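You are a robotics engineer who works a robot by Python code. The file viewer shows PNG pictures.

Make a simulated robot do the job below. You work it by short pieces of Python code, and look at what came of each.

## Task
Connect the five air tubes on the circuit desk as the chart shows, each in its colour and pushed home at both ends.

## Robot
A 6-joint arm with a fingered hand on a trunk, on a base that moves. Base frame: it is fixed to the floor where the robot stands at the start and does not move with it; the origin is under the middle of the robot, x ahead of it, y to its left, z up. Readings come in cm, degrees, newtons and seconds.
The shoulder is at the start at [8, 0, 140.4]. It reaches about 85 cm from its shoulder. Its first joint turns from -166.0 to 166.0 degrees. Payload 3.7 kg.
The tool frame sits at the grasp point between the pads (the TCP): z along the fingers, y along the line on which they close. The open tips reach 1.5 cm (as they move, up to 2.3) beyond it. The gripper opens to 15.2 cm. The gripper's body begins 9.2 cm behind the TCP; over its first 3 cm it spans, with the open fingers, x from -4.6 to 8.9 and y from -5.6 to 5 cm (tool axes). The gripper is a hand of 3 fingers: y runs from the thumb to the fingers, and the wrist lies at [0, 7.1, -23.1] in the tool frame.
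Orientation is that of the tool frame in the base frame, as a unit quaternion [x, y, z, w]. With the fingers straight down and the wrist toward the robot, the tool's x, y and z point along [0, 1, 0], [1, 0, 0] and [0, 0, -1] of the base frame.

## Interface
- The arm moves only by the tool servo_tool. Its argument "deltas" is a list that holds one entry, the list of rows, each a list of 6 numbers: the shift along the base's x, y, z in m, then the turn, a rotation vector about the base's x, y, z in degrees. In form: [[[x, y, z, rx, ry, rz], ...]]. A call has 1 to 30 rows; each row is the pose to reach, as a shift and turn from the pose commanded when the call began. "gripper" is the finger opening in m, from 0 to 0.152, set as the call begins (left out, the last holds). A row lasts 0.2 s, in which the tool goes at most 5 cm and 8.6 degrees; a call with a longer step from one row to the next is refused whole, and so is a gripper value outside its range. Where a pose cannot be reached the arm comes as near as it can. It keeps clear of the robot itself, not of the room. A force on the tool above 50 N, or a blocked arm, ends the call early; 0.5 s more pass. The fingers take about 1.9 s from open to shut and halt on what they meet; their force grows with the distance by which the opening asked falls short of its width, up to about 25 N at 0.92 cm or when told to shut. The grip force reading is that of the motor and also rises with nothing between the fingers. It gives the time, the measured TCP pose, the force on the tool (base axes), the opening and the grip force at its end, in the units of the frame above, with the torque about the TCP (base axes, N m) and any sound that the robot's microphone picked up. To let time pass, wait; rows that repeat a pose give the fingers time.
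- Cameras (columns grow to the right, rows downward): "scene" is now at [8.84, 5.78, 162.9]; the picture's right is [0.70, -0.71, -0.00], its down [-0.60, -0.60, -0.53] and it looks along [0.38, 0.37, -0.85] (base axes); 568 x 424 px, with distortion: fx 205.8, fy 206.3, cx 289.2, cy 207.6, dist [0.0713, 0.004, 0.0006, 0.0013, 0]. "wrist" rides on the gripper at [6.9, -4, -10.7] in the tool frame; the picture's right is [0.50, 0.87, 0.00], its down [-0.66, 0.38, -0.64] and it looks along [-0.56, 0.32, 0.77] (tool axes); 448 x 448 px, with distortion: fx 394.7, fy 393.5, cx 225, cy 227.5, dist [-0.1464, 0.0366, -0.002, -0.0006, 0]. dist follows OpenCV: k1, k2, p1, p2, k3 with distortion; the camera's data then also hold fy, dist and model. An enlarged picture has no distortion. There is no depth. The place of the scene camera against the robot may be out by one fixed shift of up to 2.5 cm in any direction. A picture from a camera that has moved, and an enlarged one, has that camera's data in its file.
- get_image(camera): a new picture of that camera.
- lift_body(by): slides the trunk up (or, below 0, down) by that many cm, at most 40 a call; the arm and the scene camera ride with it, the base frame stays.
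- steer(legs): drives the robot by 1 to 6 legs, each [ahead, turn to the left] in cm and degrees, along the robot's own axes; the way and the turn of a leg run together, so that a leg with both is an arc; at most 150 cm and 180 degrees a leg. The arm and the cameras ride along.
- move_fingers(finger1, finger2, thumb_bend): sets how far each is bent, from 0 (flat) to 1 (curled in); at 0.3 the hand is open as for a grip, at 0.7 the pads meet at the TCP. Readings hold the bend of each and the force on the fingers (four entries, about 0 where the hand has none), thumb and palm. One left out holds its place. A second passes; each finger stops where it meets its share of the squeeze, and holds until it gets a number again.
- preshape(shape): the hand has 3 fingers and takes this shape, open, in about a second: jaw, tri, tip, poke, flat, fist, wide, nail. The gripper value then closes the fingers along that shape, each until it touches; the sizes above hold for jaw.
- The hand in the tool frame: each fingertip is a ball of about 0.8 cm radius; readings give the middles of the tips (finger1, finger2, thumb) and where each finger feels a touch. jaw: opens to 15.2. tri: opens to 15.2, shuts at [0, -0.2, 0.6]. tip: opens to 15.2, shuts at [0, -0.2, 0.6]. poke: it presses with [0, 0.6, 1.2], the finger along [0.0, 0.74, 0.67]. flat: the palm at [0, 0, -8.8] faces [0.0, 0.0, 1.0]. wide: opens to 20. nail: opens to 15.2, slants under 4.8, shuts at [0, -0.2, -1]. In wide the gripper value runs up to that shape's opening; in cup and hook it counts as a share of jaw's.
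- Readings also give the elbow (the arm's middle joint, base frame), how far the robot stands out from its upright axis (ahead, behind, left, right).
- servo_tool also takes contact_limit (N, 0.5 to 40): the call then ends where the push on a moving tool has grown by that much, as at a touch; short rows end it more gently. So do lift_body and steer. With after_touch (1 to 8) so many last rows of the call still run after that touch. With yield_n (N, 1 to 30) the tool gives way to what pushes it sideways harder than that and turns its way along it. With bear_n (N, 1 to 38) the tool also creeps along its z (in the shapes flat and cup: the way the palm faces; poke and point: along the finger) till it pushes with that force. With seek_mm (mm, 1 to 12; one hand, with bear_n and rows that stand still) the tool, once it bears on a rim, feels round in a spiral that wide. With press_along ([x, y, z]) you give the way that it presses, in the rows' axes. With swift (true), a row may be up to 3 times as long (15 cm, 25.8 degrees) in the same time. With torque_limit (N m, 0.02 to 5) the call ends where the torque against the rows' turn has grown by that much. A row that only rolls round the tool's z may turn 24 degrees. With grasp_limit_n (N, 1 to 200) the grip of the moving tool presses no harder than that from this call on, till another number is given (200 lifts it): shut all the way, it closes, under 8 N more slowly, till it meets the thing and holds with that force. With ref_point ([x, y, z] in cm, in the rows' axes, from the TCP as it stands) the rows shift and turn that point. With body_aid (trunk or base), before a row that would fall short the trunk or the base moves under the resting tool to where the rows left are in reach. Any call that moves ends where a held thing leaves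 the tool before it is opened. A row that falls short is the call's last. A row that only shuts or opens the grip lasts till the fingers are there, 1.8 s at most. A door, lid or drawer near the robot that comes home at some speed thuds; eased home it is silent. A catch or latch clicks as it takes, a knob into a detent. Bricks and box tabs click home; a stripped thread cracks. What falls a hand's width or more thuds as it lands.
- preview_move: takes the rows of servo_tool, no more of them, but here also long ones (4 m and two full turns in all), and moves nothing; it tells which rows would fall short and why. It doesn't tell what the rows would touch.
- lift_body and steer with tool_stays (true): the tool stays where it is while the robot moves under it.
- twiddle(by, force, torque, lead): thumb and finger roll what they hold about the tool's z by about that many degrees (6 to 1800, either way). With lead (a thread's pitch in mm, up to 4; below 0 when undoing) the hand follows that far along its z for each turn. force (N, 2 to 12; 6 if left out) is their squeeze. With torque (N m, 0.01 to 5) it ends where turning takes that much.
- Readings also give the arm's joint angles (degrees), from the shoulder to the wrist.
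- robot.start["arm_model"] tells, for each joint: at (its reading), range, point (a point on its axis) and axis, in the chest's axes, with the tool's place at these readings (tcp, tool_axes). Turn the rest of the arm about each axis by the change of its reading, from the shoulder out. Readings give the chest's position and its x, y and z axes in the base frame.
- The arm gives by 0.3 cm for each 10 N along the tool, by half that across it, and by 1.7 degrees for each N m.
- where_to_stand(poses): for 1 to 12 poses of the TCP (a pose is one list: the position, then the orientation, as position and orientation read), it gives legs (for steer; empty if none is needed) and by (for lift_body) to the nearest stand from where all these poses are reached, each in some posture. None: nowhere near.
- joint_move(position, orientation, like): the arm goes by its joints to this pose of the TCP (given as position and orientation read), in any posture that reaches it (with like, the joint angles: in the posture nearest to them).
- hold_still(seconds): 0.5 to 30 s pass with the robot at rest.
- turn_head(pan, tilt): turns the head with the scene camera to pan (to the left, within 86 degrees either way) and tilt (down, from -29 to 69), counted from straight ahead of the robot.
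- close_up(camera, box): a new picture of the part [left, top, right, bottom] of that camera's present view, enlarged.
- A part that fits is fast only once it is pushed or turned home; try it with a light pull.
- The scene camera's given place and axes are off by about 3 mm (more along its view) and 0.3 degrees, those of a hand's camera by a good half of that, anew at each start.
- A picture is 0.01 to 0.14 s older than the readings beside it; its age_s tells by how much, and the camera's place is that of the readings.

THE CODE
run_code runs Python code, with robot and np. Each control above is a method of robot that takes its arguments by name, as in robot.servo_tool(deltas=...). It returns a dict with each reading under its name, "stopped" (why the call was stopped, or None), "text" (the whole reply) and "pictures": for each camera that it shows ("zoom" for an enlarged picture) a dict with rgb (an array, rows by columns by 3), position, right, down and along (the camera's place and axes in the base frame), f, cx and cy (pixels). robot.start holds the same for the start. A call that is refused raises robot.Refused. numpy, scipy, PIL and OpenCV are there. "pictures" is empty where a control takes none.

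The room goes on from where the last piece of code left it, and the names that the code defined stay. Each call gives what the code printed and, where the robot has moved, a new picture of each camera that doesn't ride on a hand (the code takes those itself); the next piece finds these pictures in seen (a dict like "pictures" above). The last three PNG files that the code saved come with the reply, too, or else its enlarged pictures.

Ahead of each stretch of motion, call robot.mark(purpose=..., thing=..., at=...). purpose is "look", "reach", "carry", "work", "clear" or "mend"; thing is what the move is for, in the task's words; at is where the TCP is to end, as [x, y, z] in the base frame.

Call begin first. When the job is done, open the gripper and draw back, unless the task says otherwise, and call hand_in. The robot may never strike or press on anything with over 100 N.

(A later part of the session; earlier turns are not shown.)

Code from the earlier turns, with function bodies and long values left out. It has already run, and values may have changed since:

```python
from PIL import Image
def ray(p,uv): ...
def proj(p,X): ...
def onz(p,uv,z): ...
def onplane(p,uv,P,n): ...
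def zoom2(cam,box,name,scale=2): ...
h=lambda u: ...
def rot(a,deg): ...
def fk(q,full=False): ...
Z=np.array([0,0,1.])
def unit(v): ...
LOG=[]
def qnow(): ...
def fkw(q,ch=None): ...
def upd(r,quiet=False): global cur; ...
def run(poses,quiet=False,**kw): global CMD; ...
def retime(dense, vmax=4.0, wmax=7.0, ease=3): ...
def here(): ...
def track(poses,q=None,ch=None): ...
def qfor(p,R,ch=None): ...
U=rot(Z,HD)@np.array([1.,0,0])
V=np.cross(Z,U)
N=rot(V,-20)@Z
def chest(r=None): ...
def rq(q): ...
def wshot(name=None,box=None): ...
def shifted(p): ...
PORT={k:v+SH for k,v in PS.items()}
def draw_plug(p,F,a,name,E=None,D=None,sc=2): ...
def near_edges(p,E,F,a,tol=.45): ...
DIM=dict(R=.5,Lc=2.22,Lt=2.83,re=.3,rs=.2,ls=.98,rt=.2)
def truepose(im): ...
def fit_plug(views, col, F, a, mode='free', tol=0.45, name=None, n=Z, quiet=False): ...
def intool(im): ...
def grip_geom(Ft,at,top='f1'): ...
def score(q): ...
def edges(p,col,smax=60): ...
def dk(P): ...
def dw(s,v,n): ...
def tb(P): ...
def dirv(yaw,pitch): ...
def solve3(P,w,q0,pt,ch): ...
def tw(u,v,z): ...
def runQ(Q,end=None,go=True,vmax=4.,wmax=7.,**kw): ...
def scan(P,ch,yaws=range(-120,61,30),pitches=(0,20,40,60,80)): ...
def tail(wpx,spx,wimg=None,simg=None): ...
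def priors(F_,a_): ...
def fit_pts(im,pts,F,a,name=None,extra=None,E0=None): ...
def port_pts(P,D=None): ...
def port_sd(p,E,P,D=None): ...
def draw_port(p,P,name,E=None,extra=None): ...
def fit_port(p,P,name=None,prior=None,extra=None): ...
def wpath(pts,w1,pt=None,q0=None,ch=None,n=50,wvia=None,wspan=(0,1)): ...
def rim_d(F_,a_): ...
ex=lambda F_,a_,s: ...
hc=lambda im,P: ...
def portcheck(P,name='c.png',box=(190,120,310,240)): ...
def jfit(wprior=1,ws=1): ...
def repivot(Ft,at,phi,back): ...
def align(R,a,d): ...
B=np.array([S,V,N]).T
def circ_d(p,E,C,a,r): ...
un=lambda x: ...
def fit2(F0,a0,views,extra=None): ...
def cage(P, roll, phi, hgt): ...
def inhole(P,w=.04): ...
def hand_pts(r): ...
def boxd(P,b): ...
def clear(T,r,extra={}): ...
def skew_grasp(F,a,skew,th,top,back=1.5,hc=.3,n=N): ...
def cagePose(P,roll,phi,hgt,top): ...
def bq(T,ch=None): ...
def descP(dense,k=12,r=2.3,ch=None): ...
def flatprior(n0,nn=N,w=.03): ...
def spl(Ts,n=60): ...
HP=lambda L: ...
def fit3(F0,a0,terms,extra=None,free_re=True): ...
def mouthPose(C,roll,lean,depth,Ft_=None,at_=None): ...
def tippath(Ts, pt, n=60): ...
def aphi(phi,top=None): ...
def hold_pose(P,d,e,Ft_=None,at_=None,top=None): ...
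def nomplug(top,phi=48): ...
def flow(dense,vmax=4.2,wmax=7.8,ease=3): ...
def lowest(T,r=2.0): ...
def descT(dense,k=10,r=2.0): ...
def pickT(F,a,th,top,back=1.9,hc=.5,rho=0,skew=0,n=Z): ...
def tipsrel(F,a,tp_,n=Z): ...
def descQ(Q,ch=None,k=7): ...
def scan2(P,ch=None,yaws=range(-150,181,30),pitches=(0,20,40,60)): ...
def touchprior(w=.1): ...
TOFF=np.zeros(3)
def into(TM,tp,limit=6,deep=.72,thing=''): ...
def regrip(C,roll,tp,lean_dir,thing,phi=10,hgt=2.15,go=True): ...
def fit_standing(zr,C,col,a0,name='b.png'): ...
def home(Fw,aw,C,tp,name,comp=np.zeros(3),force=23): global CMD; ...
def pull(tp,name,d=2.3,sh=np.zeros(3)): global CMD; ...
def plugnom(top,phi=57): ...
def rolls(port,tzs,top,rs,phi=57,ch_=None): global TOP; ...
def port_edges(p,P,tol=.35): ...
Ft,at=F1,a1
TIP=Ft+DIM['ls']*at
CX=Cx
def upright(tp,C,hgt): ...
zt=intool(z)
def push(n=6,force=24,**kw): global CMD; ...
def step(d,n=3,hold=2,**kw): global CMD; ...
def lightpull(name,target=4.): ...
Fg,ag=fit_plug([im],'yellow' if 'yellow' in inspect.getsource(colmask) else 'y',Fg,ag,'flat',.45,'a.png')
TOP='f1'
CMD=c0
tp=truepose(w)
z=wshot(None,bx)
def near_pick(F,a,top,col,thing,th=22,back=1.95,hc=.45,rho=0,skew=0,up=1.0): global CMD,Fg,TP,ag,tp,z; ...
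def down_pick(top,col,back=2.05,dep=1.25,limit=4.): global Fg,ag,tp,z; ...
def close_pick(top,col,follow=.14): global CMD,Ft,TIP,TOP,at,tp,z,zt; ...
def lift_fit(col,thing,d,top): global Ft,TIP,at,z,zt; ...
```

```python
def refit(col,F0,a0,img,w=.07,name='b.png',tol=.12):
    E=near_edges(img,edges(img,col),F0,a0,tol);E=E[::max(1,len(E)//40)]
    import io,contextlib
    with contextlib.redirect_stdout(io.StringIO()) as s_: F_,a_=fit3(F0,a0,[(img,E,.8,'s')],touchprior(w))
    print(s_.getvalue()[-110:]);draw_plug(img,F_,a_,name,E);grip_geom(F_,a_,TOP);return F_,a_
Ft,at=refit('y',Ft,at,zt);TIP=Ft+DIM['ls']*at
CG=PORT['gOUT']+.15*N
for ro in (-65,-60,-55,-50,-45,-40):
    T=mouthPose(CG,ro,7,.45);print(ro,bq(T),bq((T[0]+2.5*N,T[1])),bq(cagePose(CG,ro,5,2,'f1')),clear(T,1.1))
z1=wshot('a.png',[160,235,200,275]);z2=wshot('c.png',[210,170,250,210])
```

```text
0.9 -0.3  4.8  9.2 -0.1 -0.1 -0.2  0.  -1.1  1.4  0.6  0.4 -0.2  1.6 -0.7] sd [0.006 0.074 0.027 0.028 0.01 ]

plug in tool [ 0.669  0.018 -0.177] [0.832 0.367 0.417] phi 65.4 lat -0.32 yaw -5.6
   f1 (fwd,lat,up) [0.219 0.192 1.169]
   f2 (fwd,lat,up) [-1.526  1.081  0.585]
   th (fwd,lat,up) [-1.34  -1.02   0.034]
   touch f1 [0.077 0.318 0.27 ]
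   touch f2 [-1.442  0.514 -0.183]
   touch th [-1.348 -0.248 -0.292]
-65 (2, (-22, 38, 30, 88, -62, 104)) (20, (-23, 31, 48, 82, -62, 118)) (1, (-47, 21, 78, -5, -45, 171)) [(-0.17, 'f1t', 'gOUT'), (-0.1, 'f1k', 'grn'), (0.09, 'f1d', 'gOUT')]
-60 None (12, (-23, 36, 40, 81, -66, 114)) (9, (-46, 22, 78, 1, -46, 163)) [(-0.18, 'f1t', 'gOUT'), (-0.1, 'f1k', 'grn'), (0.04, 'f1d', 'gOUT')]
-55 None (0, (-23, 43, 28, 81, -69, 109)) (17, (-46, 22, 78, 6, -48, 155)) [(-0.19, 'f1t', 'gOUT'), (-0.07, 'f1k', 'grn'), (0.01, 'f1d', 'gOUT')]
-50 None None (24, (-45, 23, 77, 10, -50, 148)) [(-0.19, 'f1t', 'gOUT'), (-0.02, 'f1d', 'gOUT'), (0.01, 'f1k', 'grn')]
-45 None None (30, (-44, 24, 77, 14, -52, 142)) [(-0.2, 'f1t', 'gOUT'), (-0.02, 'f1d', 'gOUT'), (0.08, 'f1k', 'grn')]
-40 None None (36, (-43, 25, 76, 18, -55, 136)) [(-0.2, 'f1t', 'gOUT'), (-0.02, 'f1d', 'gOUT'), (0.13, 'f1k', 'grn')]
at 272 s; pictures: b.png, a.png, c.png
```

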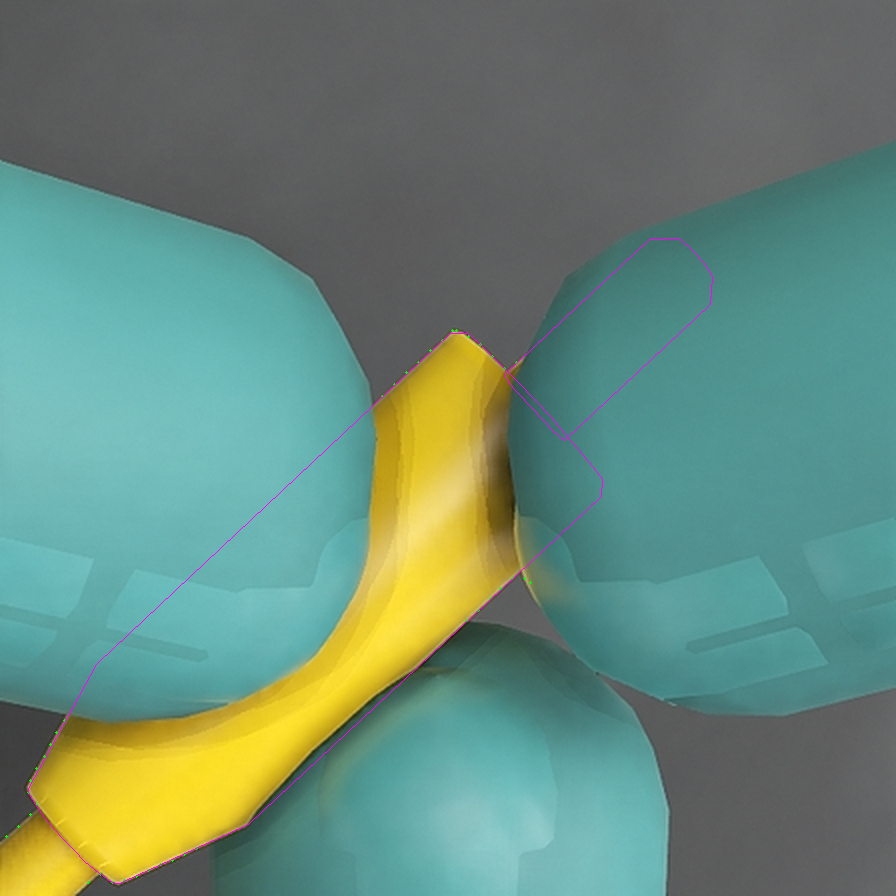

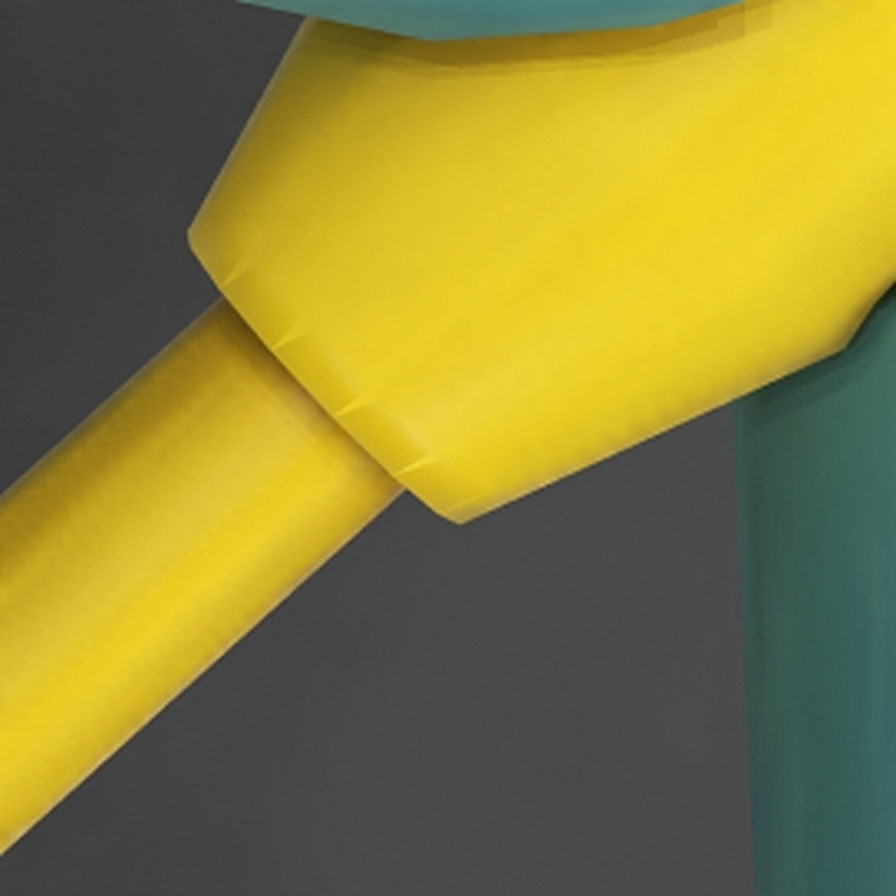

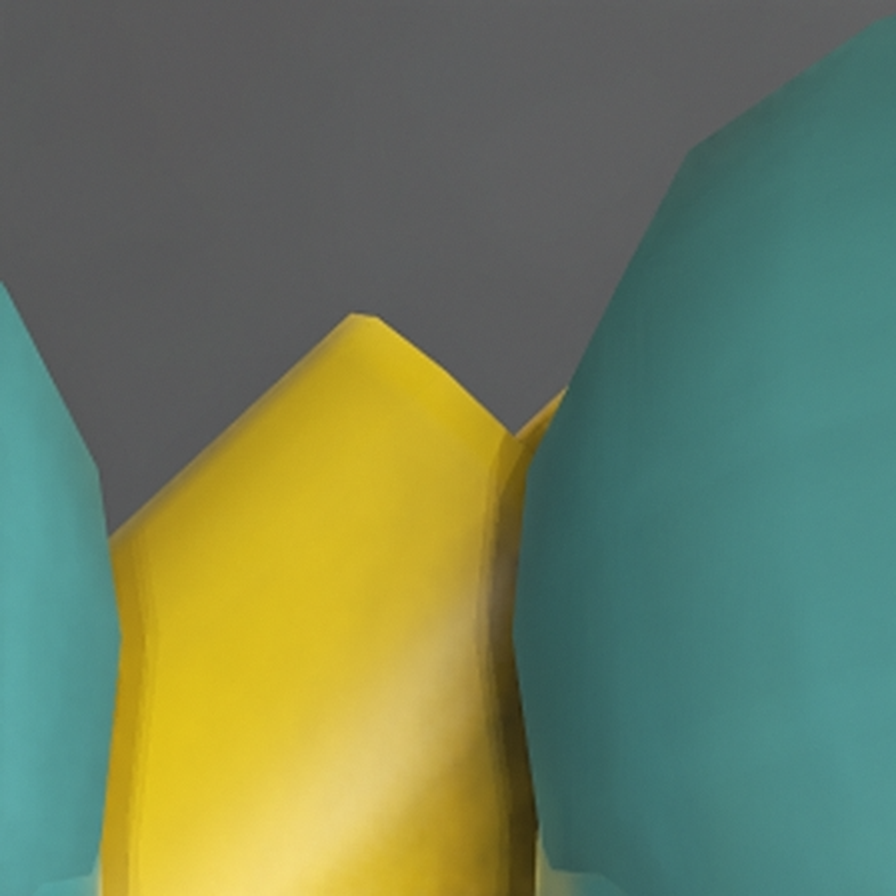

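```python
z1t,z2t=intool(z1),intool(z2)
s1=HP([(300,25),(250,120),(215,185),(520,497),(640,442),(780,378),(843,349)]);rim1=HP([(189,237),(222,291),(272,350),(332,414),(398,478),(440,512),(458,522)])
s2=HP([(115,535),(200,455),(290,371),(345,319),(378,318),(445,371),(510,431),(525,427),(560,396)])
E=near_edges(zt,edges(zt,'y'),Ft,at,.05);E=E[::max(1,len(E)//25)]
for w_ in (.07,.2):
    F_,a_=fit3(Ft,at,[(zt,E,1.,'s'),(z1t,s1,1.5,'s'),(z2t,s2,1.5,'s'),(z1t,rim1,1.2,'c')],touchprior(w_));grip_geom(F_,a_,'f1')
print(TOFF)
for r_ in LOG:
    if r_.get('shape')=='nail' and r_['finger_gap']<1.3 and r_['grasp_force']>7 and all(isinstance(t,(list,tuple)) for t in r_.get('touch',[0])): print(round(r_['time']),np.round(r_['position'],0),r_['touch'],np.round(np.array(r_['wrist_force'])@B,1))
```

```text
[ 1.7  0.7  0.2  0.5  0.   0.2  0.3  0.3  0.3  0.4  0.1  0.3  0.4  0.8 -0.4 -0.3 -0.2 -0.1  0.  -0.3 -0.7 -1.2  3.5  0.9 -0.3 -0.1  1.8  0.7 -0.  -0.3  0.3
  0.3  0.3  0.3 -1.1 -0.8 -0.6  0.6  1.5 -1.7 -1.2 -0.1 -0.4  0.4  0.1 -0.6 -0.9 -0.4  0.1  0.4  1.   1.2 -0.1  0.8 -0.7] sd [0.004 0.035 0.016 0.013 0.006]
plug in tool [ 0.613  0.05  -0.099] [0.817 0.376 0.437] phi 64.1 lat -0.26 yaw -4.8
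   f1 (fwd,lat,up) [0.201 0.164 1.238]
   f2 (fwd,lat,up) [-1.516  1.062  0.587]
   th (fwd,lat,up) [-1.36  -1.063  0.122]
   touch f1 [0.077 0.257 0.332]
   touch f2 [-1.429  0.463 -0.157]
   touch th [-1.348 -0.303 -0.234]
[ 1.7  0.7  0.2  0.5  0.   0.2  0.3  0.3  0.3  0.4  0.1  0.3  0.4  0.8 -0.4 -0.3 -0.2 -0.1  0.  -0.3 -0.7 -1.2  3.5  0.9 -0.4 -0.2  1.7  0.7 -0.  -0.3  0.3
  0.3  0.3  0.3 -1.1 -0.8 -0.6  0.5  1.4 -1.8 -1.3 -0.1 -0.4  0.4  0.1 -0.7 -1.  -0.5  0.1  0.4  1.   1.1 -0.1  0.3 -0.2] sd [0.004 0.036 0.016 0.013 0.006]
plug in tool [ 0.616  0.049 -0.103] [0.818 0.375 0.437] phi 64.1 lat -0.27 yaw -4.8
   f1 (fwd,lat,up) [0.201 0.165 1.234]
   f2 (fwd,lat,up) [-1.516  1.063  0.586]
   th (fwd,lat,up) [-1.36  -1.061  0.117]
   touch f1 [0.077 0.26  0.329]
   touch f2 [-1.43   0.466 -0.159]
   touch th [-1.348 -0.301 -0.237]
[0. 0. 0.]
68 [64.  8. 81.] [[-0.25, -0.06, -0.62], [-0.98, 0.05, -0.18], [-0.39, -0.74, -0.22]] [ 0.8 -2.6  3.9]
70 [64.  8. 82.] [[0.01, 0.13, -0.56], [-0.92, 0.06, -0.59], [-0.42, -0.72, -0.8]] [-0.3  0.8 -0.4]
72 [64.  8. 98.] [[0.02, 0.02, -0.61], [-0.91, 0.09, -0.81], [-0.42, -0.78, -0.81]] [-0.3 -0.1 -1.1]
74 [ 64.   8. 109.] [[0.17, -0.02, -0.7], [-0.92, 0.06, -0.88], [-0.4, -0.7, -0.84]] [-1.   0.7  0.2]
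145 [43. 97. 93.] [[0.41, 0.25, -0.36], [-0.64, 0.18, -1.14], [-0.05, -0.63, -1.23]] [ 0.1 -2.1  1.2]
148 [43. 97. 93.] [[0.43, 0.29, -0.35], [-0.63, 0.2, -0.9], [-0.07, -0.66, -1.17]] [ 1.5 -4.8 13.5]
149 [43. 97. 93.] [[0.49, 0.31, -0.41], [-0.53, 0.19, -1.02], [-0.07, -0.66, -1.27]] [ 0.1 -2.2 15.5]
151 [43. 97. 92.] [[0.37, 0.31, -0.42], [-0.46, 0.26, -0.81], [-0.12, -0.55, -0.98]] [-0.2 -0.8 22. ]
152 [43. 97. 92.] [[0.42, 0.32, -0.39], [-0.59, 0.19, -1.02], [-0.04, -0.56, -1.11]] [ 2.1 -0.5  2.6]
153 [43. 97. 92.] [[0.46, 0.29, -0.29], [-0.59, 0.21, -1.07], [-0.16, -0.6, -1.21]] [ 3.1 -2.2 -1.5]
154 [43. 97. 92.] [[0.37, 0.21, -0.29], [-0.68, 0.25, -1.05], [-0.12, -0.63, -1.07]] [ 2.9 -1.8 -5.2]
173 [36. 83. 84.] [[0.35, 0.6, -0.29], [-1.17, 0.34, -0.3], [-0.53, -0.74, -0.56]] [-0.1 -3.4 10.1]
175 [36. 83. 87.] [[0.41, 0.39, -0.27], [-0.85, 0.31, -0.41], [-0.52, -0.61, -0.5]] [ 0.7 -0.1 -0.6]
176 [36. 84. 88.] [[0.39, 0.55, -0.37], [-0.81, 0.31, -0.41], [-0.41, -0.56, -0.53]] [-0.1  0.6  0.9]
180 [31. 89. 88.] [[0.42, 0.48, -0.34], [-0.74, 0.37, -0.4], [-0.49, -0.56, -0.67]] [-1.4 -0.4 -1.2]
183 [31. 89. 87.] [[0.34, 0.39, -0.32], [-0.8, 0.34, -0.59], [-0.51, -0.61, -0.83]] [-0.  -3.2  4.8]
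184 [31. 89. 86.] [[0.32, 0.17, -0.35], [-0.83, 0.23, -0.84], [-0.38, -0.63, -1.08]] [ 0.6 -4.5  9.3]
186 [30. 89. 89.] [[0.37, 0.08, -0.3], [-0.9, 0.25, -0.82], [-0.36, -0.73, -0.97]] [-0.6 -0.4 -0.3]
191 [28. 98. 89.] [[0.25, 0.06, -0.39], [-0.87, 0.21, -0.81], [-0.45, -0.64, -0.75]] [ 0.1  0.8 -0.5]
194 [29. 98. 88.] [[0.15, 0.02, -0.49], [-0.91, 0.08, -0.6], [-0.56, -0.59, -0.54]] [-0.   2.4  3.8]
196 [29. 98. 87.] [[0.12, -0.04, -0.53], [-0.88, 0.0, -0.63], [-0.51, -0.69, -0.59]] [1.3 5.9 6.5]
200 [29. 98. 88.] [[0.23, 0.21, -0.33], [-0.72, 0.19, -0.63], [-0.21, -0.58, -0.81]] [-1.7 -1.9  0.8]
202 [29. 98. 88.] [[0.19, 0.19, -0.56], [-0.69, 0.18, -0.74], [-0.22, -0.55, -0.78]] [-2.  -4.9 22.6]
204 [29. 98. 87.] [[0.14, 0.21, -0.51], [-0.75, 0.06, -0.57], [-0.29, -0.56, -0.72]] [-0.8 -1.2 22.1]
206 [29. 98. 87.] [[0.23, 0.29, -0.36], [-0.73, 0.22, -0.79], [-0.15, -0.76, -1.02]] [ 0.2 -2.5 -5.6]
227 [61. 17. 84.] [[0.39, 0.85, -0.39], [-0.28, 0.72, -0.4], [0.02, -0.62, -0.35]] [-0.5 -0.3 -0.2]
228 [61. 17. 92.] [[0.51, 0.82, -0.34], [-0.3, 0.68, -0.33], [0.02, -0.59, -0.26]] [ 0.2 -0.4  1.1]
232 [ 60.  24. 118.] [[0.51, 0.7, -0.46], [-0.3, 0.7, -0.45], [0.06, -0.59, -0.27]] [-0.1 -0.5 -0.8]
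239 [42. 68. 93.] [[0.42, 0.72, -0.54], [-0.4, 0.69, -0.39], [-0.05, -0.64, -0.32]] [-0.4  0.7  0.7]
240 [42. 68. 92.] [[0.52, 0.72, -0.52], [-0.25, 0.67, -0.34], [0.07, -0.56, -0.31]] [-0.  -0.1 -0.6]
243 [42. 68. 90.] [[0.55, 0.64, -0.5], [-0.27, 0.68, -0.47], [-0.09, -0.48, -0.3]] [-0.4 -0.4  0. ]
244 [43. 68. 90.] [[0.49, 0.7, -0.47], [-0.3, 0.79, -0.46], [-0.05, -0.55, -0.29]] [ 0.5 -0.6  6.4]
249 [42. 68. 91.] [[0.67, 0.22, -0.89], [-0.17, 0.22, -1.01], [0.15, -0.72, -0.36]] [ 0.1  3.6 -0.1]
251 [42. 68. 90.] [[0.62, 0.24, -0.67], [-0.21, 0.14, -0.66], [0.25, -0.57, -0.23]] [-1.9  1.2 24.2]
252 [43. 68. 90.] [[0.52, 0.13, -0.68], [-0.21, 0.17, -0.58], [0.2, -0.57, -0.34]] [-4.3  0.2 24.1]
255 [43. 68. 91.] [[0.56, 0.16, -0.92], [-0.28, 0.11, -0.79], [0.15, -0.57, -0.71]] [-0.4  0.9 -0.3]
256 [42. 68. 91.] [[0.62, 0.15, -0.81], [-0.3, 0.16, -0.71], [0.08, -0.6, -0.56]] [ 0.2  0.9 -0.1]
258 [42. 68. 90.] [[0.55, 0.21, -0.69], [-0.29, 0.08, -0.62], [0.01, -0.53, -0.63]] [-2.  -0.5  0.3]
260 [43. 68. 90.] [[0.6, 0.2, -0.63], [-0.26, -0.04, -0.57], [0.12, -0.58, -0.53]] [-2.1 -1.9 20.8]
261 [43. 68. 90.] [[0.6, 0.17, -0.8], [-0.3, 0.11, -0.48], [0.11, -0.56, -0.74]] [-0.8 -0.4  1.3]
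262 [43. 68. 90.] [[0.61, 0.25, -0.61], [-0.32, 0.13, -0.53], [0.22, -0.59, -0.55]] [-2.9 -0.6 -4.7]
272 [60. 42. 86.] [[0.65, 0.42, -0.31], [-0.83, -0.15, -0.5], [-0.41, -0.8, -0.54]] [ 0.2  0.7 -0.2]
at 272 s; pictures: none, as the robot has not moved
```

```python
Ft,at=F_,a_;TIP=Ft+DIM['ls']*at
ch0=chest();chz=lambda tz:(np.r_[ch0[0][:2],tz],ch0[1])
for le in (8,12):
  for ro in (-135,-120,-105,-90,-75,-65,-55,-45,-35):
    T=mouthPose(CG,ro,le,.45)
    print(le,ro,[x for x in clear(T,1.2) if x[2]!='gOUT'][:1],*[f"{tz}:{bq(T,chz(tz))}>{bq(cagePose(CG,ro,5,2,'f1'),chz(tz))}" for tz in (129,135)])
```

```text
8 -135 [(0.1, 'f1k', 'grn')] 129:(24, (-51, 4, 98, -83, -34, -58))>(29, (-58, 33, 86, -56, -86, -115)) 135:(24, (-51, 4, 84, -103, -34, -34))>(35, (-58, 30, 78, -57, -80, -105))
8 -120 [(0.04, 'f1k', 'grn')] 129:(5, (-42, 4, 101, -40, -15, -101))>(36, (-57, 30, 91, -48, -79, -129)) 135:(0, (-42, 4, 89, -100, -10, -40))>(44, (-57, 27, 83, -51, -71, -121))
8 -105 [(0.14, 'f1k', 'grn')] 129:(-32, (-33, 7, 101, -142, 22, 1))>(27, (-55, 28, 95, -38, -73, -145)) 135:(4, (-33, 7, 88, 71, -14, 146))>(34, (-55, 24, 87, -41, -64, -138))
8 -90 [(0.08, 'f1k', 'grn')] 129:(12, (-27, 14, 96, 58, -40, 160))>(9, (-52, 27, 98, -26, -70, -163)) 135:(25, (-27, 13, 84, 73, -35, 142))>(15, (-52, 23, 90, -28, -60, -157))
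8 -75 [(-0.1, 'f1k', 'grn')] 129:(20, (-24, 22, 87, 65, -57, 152))>None 135:(35, (-24, 21, 75, 74, -53, 137))>None
8 -65 [(-0.1, 'f1k', 'grn')] 129:(25, (-23, 29, 79, 68, -67, 147))>(3, (-47, 28, 99, -4, -72, 169)) 135:(39, (-23, 28, 67, 74, -63, 133))>(3, (-47, 24, 92, -4, -61, 169))
8 -55 [(0.07, 'f1k', 'grn')] 129:(31, (-23, 36, 68, 69, -75, 141))>(14, (-46, 29, 98, 4, -75, 158)) 135:(27, (-23, 36, 55, 73, -71, 128))>(15, (-46, 25, 91, 5, -64, 157))
8 -45 [(0.25, 'f1d', 'grn')] 129:(27, (-24, 44, 55, 69, -83, 134))>(24, (-44, 30, 97, 11, -78, 148)) 135:(10, (-24, 46, 38, 72, -78, 120))>(26, (-44, 26, 90, 12, -68, 146))
8 -35 [(0.25, 'f1d', 'grn')] 129:(7, (-25, 54, 35, 68, -88, 124))>(32, (-43, 32, 94, 17, -83, 139)) 135:None>(37, (-43, 28, 88, 18, -73, 135))
12 -135 [(0.22, 'f1k', 'grn')] 129:(27, (-52, 5, 100, -73, -37, -69))>(29, (-58, 33, 86, -56, -86, -115)) 135:(25, (-52, 5, 87, -91, -35, -47))>(35, (-58, 30, 78, -57, -80, -105))
12 -120 [(0.1, 'f1k', 'grn')] 129:(11, (-43, 5, 103, -34, -21, -109))>(36, (-57, 30, 91, -48, -79, -129)) 135:(3, (-43, 4, 91, -67, -13, -75))>(44, (-57, 27, 83, -51, -71, -121))
12 -105 [(0.32, 'f1k', 'grn')] 129:(4, (-35, 8, 103, 25, -26, -168))>(27, (-55, 28, 95, -38, -73, -145)) 135:(1, (-35, 7, 91, 44, -15, 171))>(34, (-55, 24, 87, -41, -64, -138))
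12 -90 [(0.17, 'f1k', 'grn')] 129:(4, (-29, 14, 98, 49, -42, 168))>(9, (-52, 27, 98, -26, -70, -163)) 135:(21, (-29, 13, 87, 62, -35, 151))>(15, (-52, 23, 90, -28, -60, -157))
12 -75 [(0.02, 'f1k', 'grn')] 129:(16, (-25, 22, 89, 59, -58, 156))>None 135:(29, (-25, 21, 79, 66, -52, 143))>None
12 -65 [(0.02, 'f1k', 'grn')] 129:(22, (-24, 29, 82, 62, -67, 150))>(3, (-47, 28, 99, -4, -72, 169)) 135:(34, (-24, 27, 71, 68, -62, 138))>(3, (-47, 24, 92, -4, -61, 169))
12 -55 [(0.14, 'f1k', 'grn')] 129:(28, (-24, 35, 72, 64, -75, 144))>(14, (-46, 29, 98, 4, -75, 158)) 135:(33, (-24, 34, 61, 68, -70, 132))>(15, (-46, 25, 91, 5, -64, 157))
12 -45 [(0.31, 'f1k', 'grn')] 129:(33, (-25, 42, 61, 65, -82, 137))>(24, (-44, 30, 97, 11, -78, 148)) 135:(19, (-25, 43, 47, 67, -77, 125))>(26, (-44, 26, 90, 12, -68, 146))
12 -35 [(0.39, 'f1d', 'grn')] 129:(17, (-26, 51, 45, 64, -88, 129))>(32, (-43, 32, 94, 17, -83, 139)) 135:None>(37, (-43, 28, 88, 18, -73, 135))
at 272 s; pictures: none, as the robot has not moved
```

```python
ROLL=-45;LEAN=10
def bodypts(T,q,ch):
    _,_,pts,_=fk(q,True);Rb=rot(Z,ch[1]);o={'j%d'%i:tb(ch[0]+Rb@p) for i,p in enumerate(pts) if i>=2}
    for nm,c in (('cam',[6.9,-4,-11.5]),('palm',[0,0,-12]),('wr',[0,7.1,-23.1])): o[nm]=tb(T[0]+T[1]@np.array(c))
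    return {k:np.round(v,1).tolist() for k,v in o.items()}
for ro,tz in ((-45,131),(-55,133),(-90,135)):
    T=mouthPose(CG,ro,LEAN,.45);q_=qfor(*T,chz(tz));print(ro,rq(q_),bodypts(T,q_,chz(tz)))
print(tb(CG),tb(CX),[tb(dw(s_,20,.45)) for s_ in (0,26)])
zs=zoom2('scene',[215,120,360,230],'a.png')
```

```text
-45 (-24, 43, 54, 68, -81, 132) {'j2': [2.2, 9.6, 108.4], 'j3': [10.0, 13.5, 105.9], 'j4': [25.8, 21.5, 108.0], 'j5': [24.2, 27.8, 105.6], 'cam': [28.5, 36.7, 100.0], 'palm': [22.0, 32.6, 102.1], 'wr': [25.8, 21.4, 108.1]}
-55 (-24, 35, 63, 69, -72, 135) {'j2': [-0.7, 7.8, 107.0], 'j3': [7.1, 11.7, 104.6], 'j4': [23.0, 19.4, 107.0], 'j5': [22.4, 26.1, 105.0], 'cam': [28.2, 34.4, 99.8], 'palm': [21.1, 31.3, 101.8], 'wr': [23.0, 19.4, 107.0]}
-90 (-28, 13, 86, 67, -35, 146) {'j2': [-11.3, 3.5, 102.5], 'j3': [-3.7, 7.9, 100.3], 'j4': [11.5, 16.8, 102.8], 'j5': [14.7, 23.0, 102.2], 'cam': [24.4, 27.6, 98.4], 'palm': [16.6, 28.6, 100.2], 'wr': [11.5, 16.7, 102.8]}
[17.471 37.507 92.053] [10.827 13.778 89.637] [array([-0.154, 20.   , 81.47 ]), array([24.278, 20.   , 90.362])]
at 272 s; pictures: a.png
```

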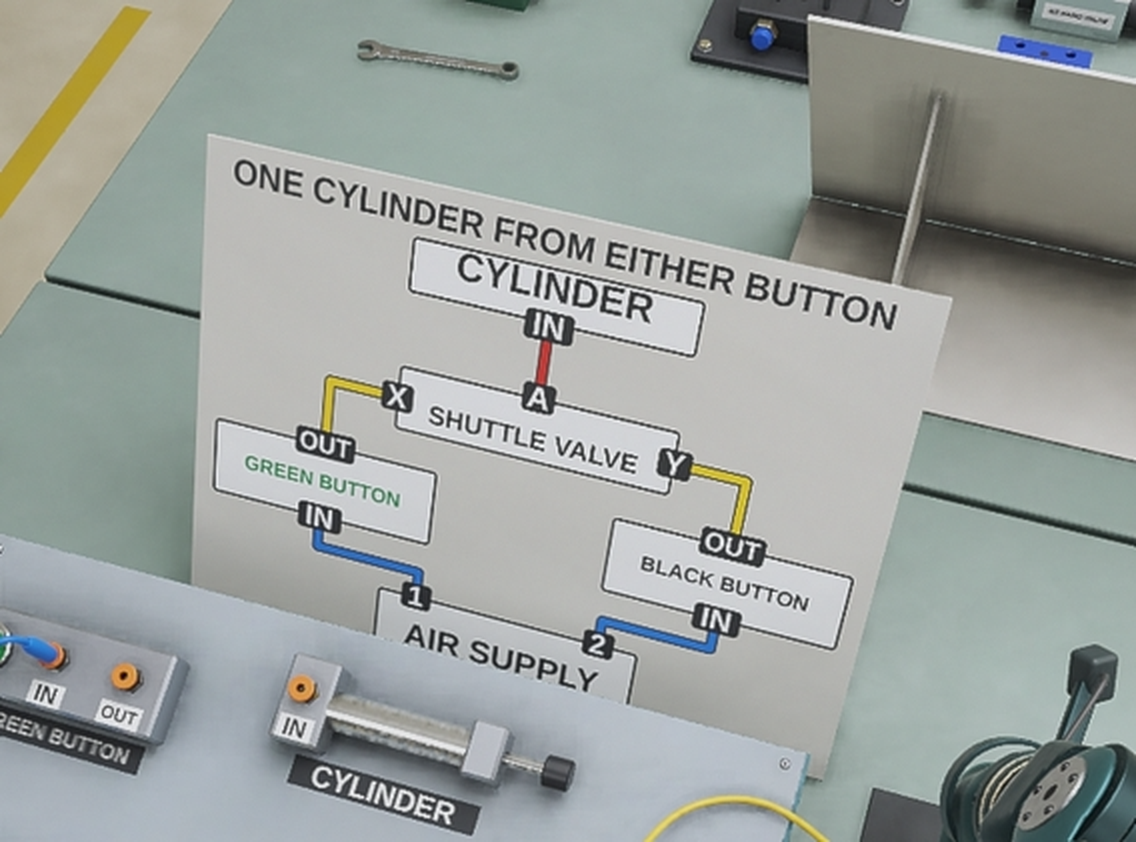

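```python
im=shifted(zs)
BR=onz(im,h((822,780)),79.9);TR=onplane(im,h((951,297)),BR,V);TL=onz(im,h((208,135)),TR[2]);print(tb(BR),tb(TR),tb(TL))
nC=unit(np.cross(TR-BR,V));nC=nC*np.sign(-nC@U);print('normal',nC@U,nC@Z)
def chartd(P): return (np.array(P)-BR)@nC
for ro in (-45,-55):
    T=mouthPose(CG,ro,LEAN,.45);print(ro,[round(chartd(T[0]+T[1]@np.array(c)),1) for c in ([6.9,-4,-11.5],[8.9,-5.6,-9.2],[8.9,-5.6,-13],[8.9,5,-9.2],[8.9,5,-13],[0,7.1,-23.1])],min(chartd(T[0]+T[1]@c)-ra for _,c,ra in hand_pts(1.2)))
```

```text
[29.453 -0.435 79.9  ] [100.129  -0.435  53.444] [99.848 78.59  53.444]
normal -0.35056961363217615 -0.9365366762694277
-45 [np.float64(-18.5), np.float64(-16.8), np.float64(-20.2), np.float64(-12.3), np.float64(-15.7), np.float64(-25.1)] -20.666148615245987
-55 [np.float64(-18.2), np.float64(-16.9), np.float64(-20.0), np.float64(-11.3), np.float64(-14.5), np.float64(-23.1)] -20.442311751349564
at 272 s; pictures: none, as the robot has not moved
```

```python
o1,d1=ray(im,h((208,135)));o2,d2=ray(im,h((192,585)));npl=unit(np.cross(d1,d2))
BL=BR+V*((o1-BR)@npl)/(V@npl);TL=onplane(im,h((208,135)),BL,V);TR=onz(im,h((951,297)),TL[2]);print(tb(BL),tb(TL),tb(TR))
nC=unit(np.cross(TL-BL,V));nC=nC*np.sign(-nC@U);print('normal',nC@U,nC@Z)
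for ro in (-45,-55):
    T=mouthPose(CG,ro,LEAN,.45);print(ro,[round(float(chartd(T[0]+T[1]@np.array(c))),1) for c in ([6.9,-4,-11.5],[8.9,-5.6,-9.2],[8.9,-5.6,-13],[8.9,5,-9.2],[8.9,5,-13],[0,7.1,-23.1])],min(chartd(T[0]+T[1]@c)-ra for _,c,ra in hand_pts(1.2)))
```

```text
[29.453 41.725 79.9  ] [ 44.439  41.725 106.057] [ 44.589  -0.387 106.057]
normal -0.8676800728067602 0.49712301420680116
-45 [10.8, 8.8, 8.8, 8.4, 8.4, 17.2] 8.558584136655703
-55 [11.0, 8.8, 9.0, 9.4, 9.6, 19.1] 8.780899817980455
at 272 s; pictures: none, as the robot has not moved
```

```python
chN=chz(131.)
TM=mouthPose(CG,ROLL,LEAN,0);TH=(TM[0]+1.7*N,TM[1]);qH=qfor(*TH,chN);q0=track([here()],ch=chN)[0];print(rq(q0),rq(qH))
PH=TH[0]+TH[1]@Ft
Q=wpath([tw(21,-9,96),tw(18.5,4,107),tw(17,18,110),tw(16,30,104),PH+3.5*N-.7*V,PH],qH[3:],Ft,q0,chN,60,wspan=(0.05,.85))
descQ(Q,chN,12)
Xtop=CX+2.9*N
for q_ in Q[::6]:
    T=fkw(q_,chN);rear=T[0]+T[1]@(Ft-2.8*at);print(round(np.linalg.norm(rear-Xtop),1),round(min(chartd(T[0]+T[1]@c)-ra for _,c,ra in hand_pts(1.2)),1),clear(T,1.2)[0],bodypts(T,q_,chN)['j3'])
```

```text
(19, 14, 104, 21, -90, 111) (-25, 42, 61, 67, -83, 137)
(19, 14, 104, 21, -90, 111) plug [ 22.5 -15.6  85.8] yaw -64 g(fwd,lat,up) [ 0.07  0.18 -0.98] wrist [ 14. -12. 108.] low z 85.4
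(16, 9, 120, 22, -90, 111) plug [ 21.8 -12.7  90.9] yaw -61 g(fwd,lat,up) [-0.04  0.32 -0.95] wrist [ 10. -10. 111.] low z 89.9
(14, 5, 132, 25, -89, 113) plug [21.1 -9.3 95.7] yaw -59 g(fwd,lat,up) [-0.08  0.46 -0.88] wrist [  6.  -8. 114.] low z 94.1
(11, 3, 143, 31, -89, 117) plug [ 19.9  -4.  101.4] yaw -54 g(fwd,lat,up) [-0.1   0.62 -0.78] wrist [  2.  -5. 117.] low z 99.3
(8, 3, 150, 37, -88, 120) plug [ 19.    1.1 105.6] yaw -48 g(fwd,lat,up) [-0.1   0.72 -0.69] wrist [ -0.  -4. 119.] low z 103.1
(3, 5, 151, 43, -87, 124) plug [ 18.1   6.6 107.9] yaw -40 g(fwd,lat,up) [-0.06  0.78 -0.62] wrist [ -1.  -2. 120.] low z 105.2
(-3, 9, 148, 50, -85, 128) plug [ 17.4  14.  109.7] yaw -28 g(fwd,lat,up) [ 0.02  0.83 -0.55] wrist [  1.   0. 121.] low z 106.9
(-8, 13, 142, 56, -84, 131) plug [ 16.8  19.9 109.8] yaw -18 g(fwd,lat,up) [ 0.13  0.84 -0.52] wrist [  4.   3. 121.] low z 107.3
(-13, 18, 129, 61, -84, 134) plug [ 16.4  25.5 107.1] yaw -10 g(fwd,lat,up) [ 0.32  0.8  -0.51] wrist [  9.   6. 120.] low z 105.2
(-19, 24, 110, 66, -83, 137) plug [ 15.8  31.5 103. ] yaw -3 g(fwd,lat,up) [ 0.56  0.68 -0.47] wrist [ 15.  12. 117.] low z 102.1
(-24, 30, 92, 67, -83, 137) plug [15.2 36.  99.3] yaw -1 g(fwd,lat,up) [ 0.72  0.53 -0.45] wrist [ 19.  17. 114.] low z 98.2
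(-25, 41, 61, 67, -83, 137) plug [16.5 37.6 94.5] yaw -15 g(fwd,lat,up) [ 0.88  0.24 -0.4 ] wrist [ 25.  21. 110.] low z 93.2
29.9 6.6 (12.68, 'f2p', 'shu') [-0.7, -8.0, 99.7]
25.7 11.1 (10.67, 'f2m', 'shu') [-4.4, -6.0, 100.4]
21.8 15.4 (9.75, 'f2m', 'shu') [-6.9, -4.8, 101.4]
19.0 20.0 (11.95, 'f2m', 'Y') [-8.3, -3.7, 102.5]
17.6 23.1 (14.11, 'f2m', 'X') [-8.2, -2.7, 103.3]
17.7 24.6 (14.15, 'f2m', 'X') [-6.5, -1.3, 104.0]
19.4 24.8 (14.8, 'f2m', 'X') [-3.6, 0.9, 104.7]
20.2 22.7 (14.46, 'f2t', 'cIN') [-0.5, 3.7, 104.6]
21.9 19.4 (9.44, 'f1k', 'cIN') [2.8, 7.2, 104.4]
24.5 16.5 (5.92, 'f1d', 'gOUT') [5.8, 11.3, 104.8]
at 272 s; pictures: none, as the robot has not moved
```

```python
Q=wpath([tw(22,-9,95),tw(21,4,104),tw(19.5,18,107.5),tw(17,30,103.5),PH+3.5*N-.7*V,PH],qH[3:],Ft,q0,chN,60,wspan=(0.05,.85))
print(Q.max(0),Q.min(0))
assert Q[:,2].max()<145.5
robot.mark(purpose='carry',thing='yellow tube to green button OUT',at=[float(x) for x in TH[0]])
r=upd(robot.lift_body(by=float(131-chest()[0][2]),tool_stays=True));CMD=None
z=wshot('a.png',[165,140,285,260])
print(chest(),rq(qnow()))
```

```text
[ 18.936  41.439 142.792  67.01  -82.706 137.456] [-24.974   5.642  61.255  20.577 -90.28  110.687]
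t 274.8 stop None p [59.54, 42.39, 85.57] F [-0.4, 0.3, -1.6] M [-0.02, 0.0, -0.02] gap 0.98 grip 10.3 q [18.8, 14.3, 0.0, 103.6, 20.5, -90.0, 110.7]
   tips [[1.07, 0.72, -1.07], [-0.97, 0.6, -1.08], [0.06, -1.32, -1.0]] ff [7.6, 8.5, 0.1, 0.1, 10.6, 0.1] bend [0.73, 0.74, 0.6] chest [7.33, 44.53, 131.28]
   >> touch: [[0.6, 0.4, -0.32], [-0.82, -0.09, -0.42], [-0.34, -0.68, -0.66]]
(array([  7.33,  44.53, 131.28]), 14.122398290696399) (19, 14, 104, 20, -90, 111)
at 275 s; pictures: scene, a.png
```

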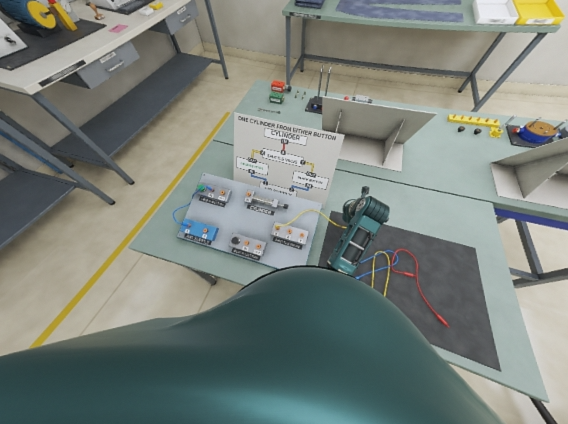

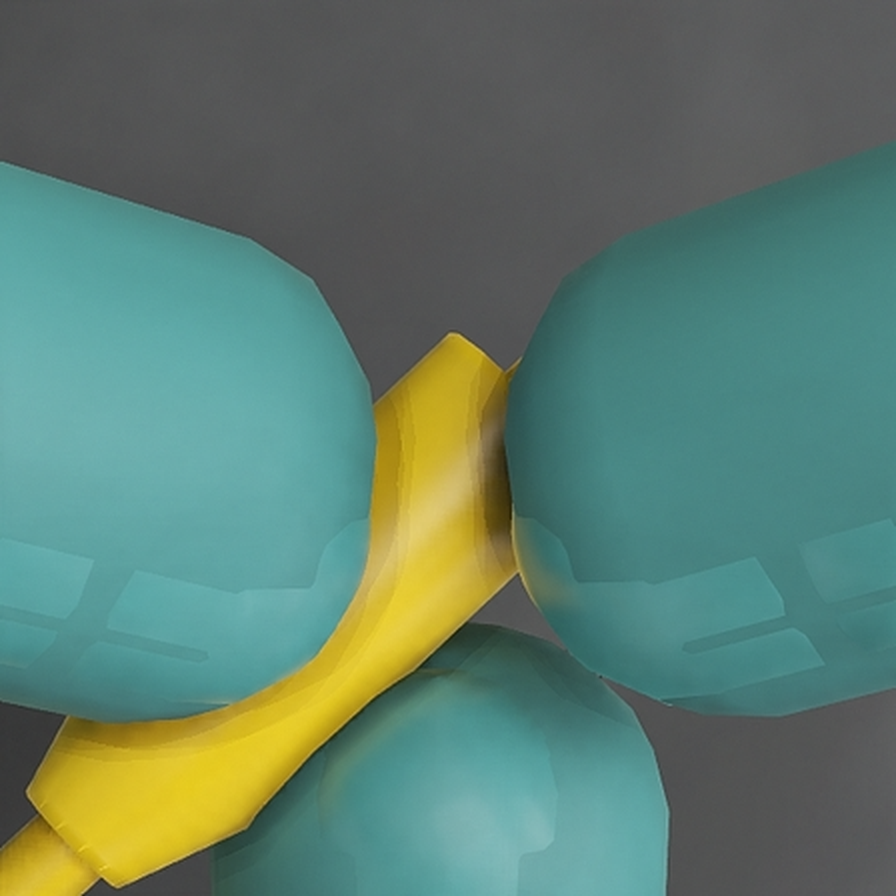

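```python
qH=qfor(*TH)
Q=wpath([tw(22,-9,95),tw(21,4,104),tw(19.5,18,107.5),tw(17,30,103.5),PH+3.5*N-.7*V,PH],qH[3:],Ft,None,None,60,wspan=(0.05,.85))
r=runQ(Q,TH,vmax=3.8,wmax=7)
w=wshot('a.png');z=wshot('b.png',[165,130,305,270]);zs=zoom2('scene',[170,160,340,280],'c.png')
```

```text
24 rows; qmin [-25.   5.  61.  21. -90. 111.] qmax [ 18.  41. 143.  67. -82. 137.] end [-25.  41.  61.  67. -82. 137.] maxstep 10.5
t 280.1 stop None p [43.0, 92.8, 94.64] F [0.3, -0.1, 0.7] M [0.02, 0.01, 0.01] gap 0.94 grip 10.1 q [-24.8, 41.5, 0.0, 60.7, 66.6, -82.4, 137.1]
   tips [[1.08, 0.63, -1.07], [-1.12, 0.52, -1.08], [0.0, -1.18, -1.06]] ff [7.8, 9.3, 0.0, 0.0, 12.1, 0.1] bend [0.73, 0.74, 0.6] chest [7.33, 44.54, 131.27]
   >> touch: [[0.58, 0.43, -0.29], [-0.77, -0.17, -0.5], [-0.25, -0.8, -0.7]]
   >> joints allow a turn about the tool's z of: [30.0, -40.0]
at 280 s; pictures: scene, a.png, b.png, c.png
```

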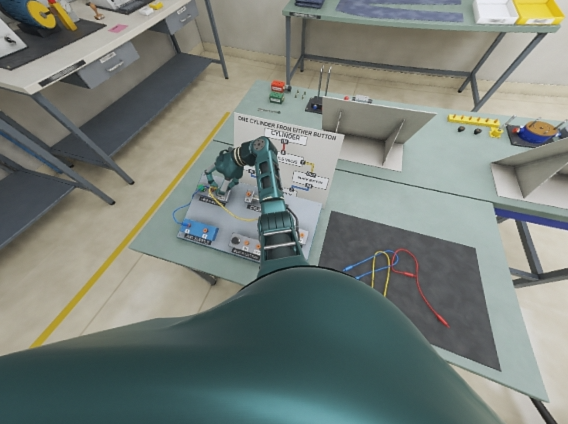

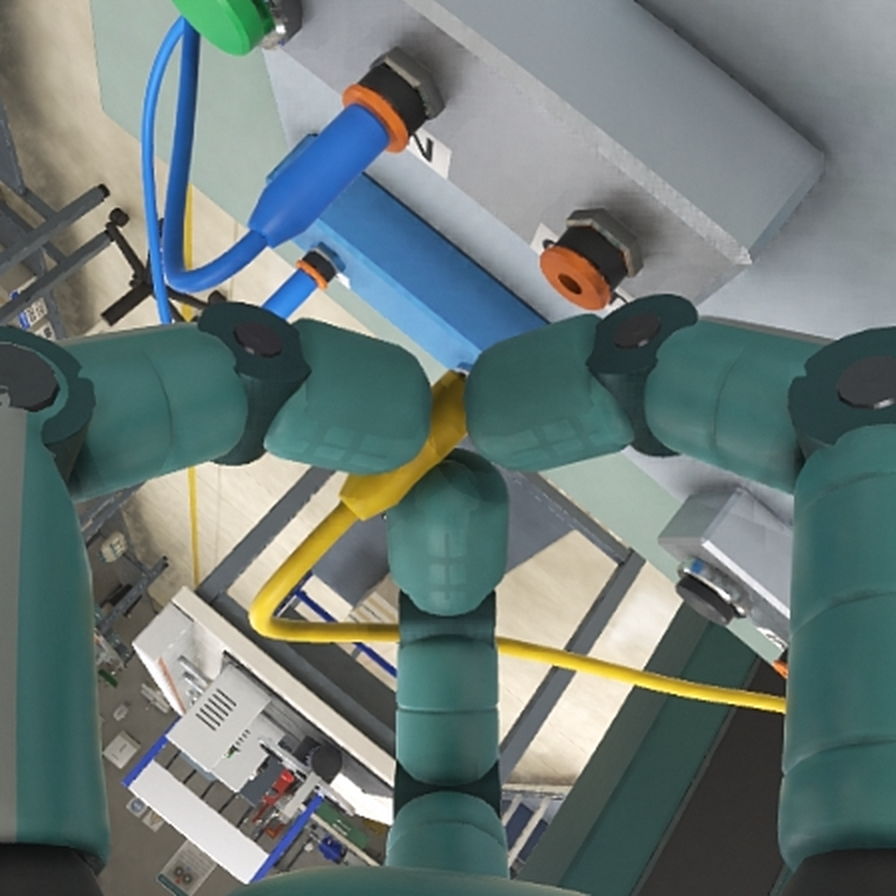

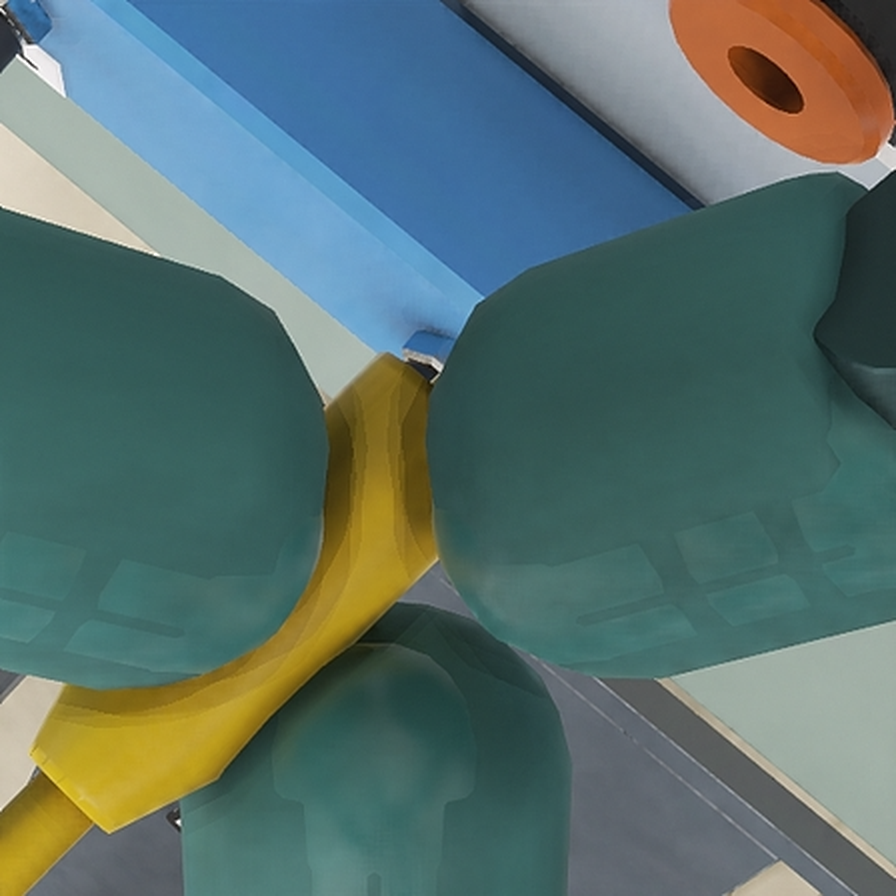

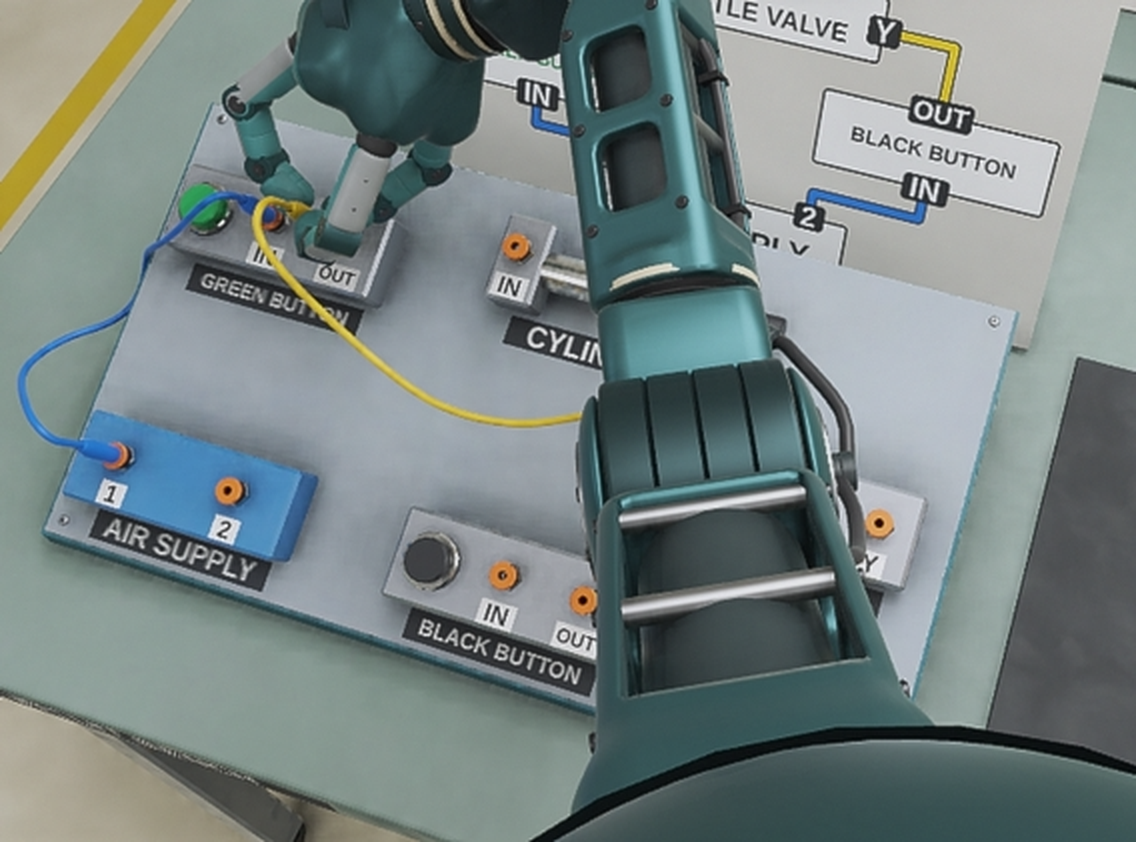

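```python
tp=truepose(w);zt=intool(z)
z1=wshot('a.png',[160,230,205,275]);z2=wshot('c.png',[205,175,250,220])
zp=wshot(None,[255,100,325,170]);CG2=fit_port(zp,CG,'b.png');print(dk(CG2),(CG2-CG)@B)
```

```text
port [44.47  93.017 92.094] moved [-0.093  0.016  0.042] n 556 rms 1.30 sd 0.021
[20.114 37.542  4.436] [-0.068  0.035  0.069]
at 280 s; pictures: a.png, c.png, b.png
```

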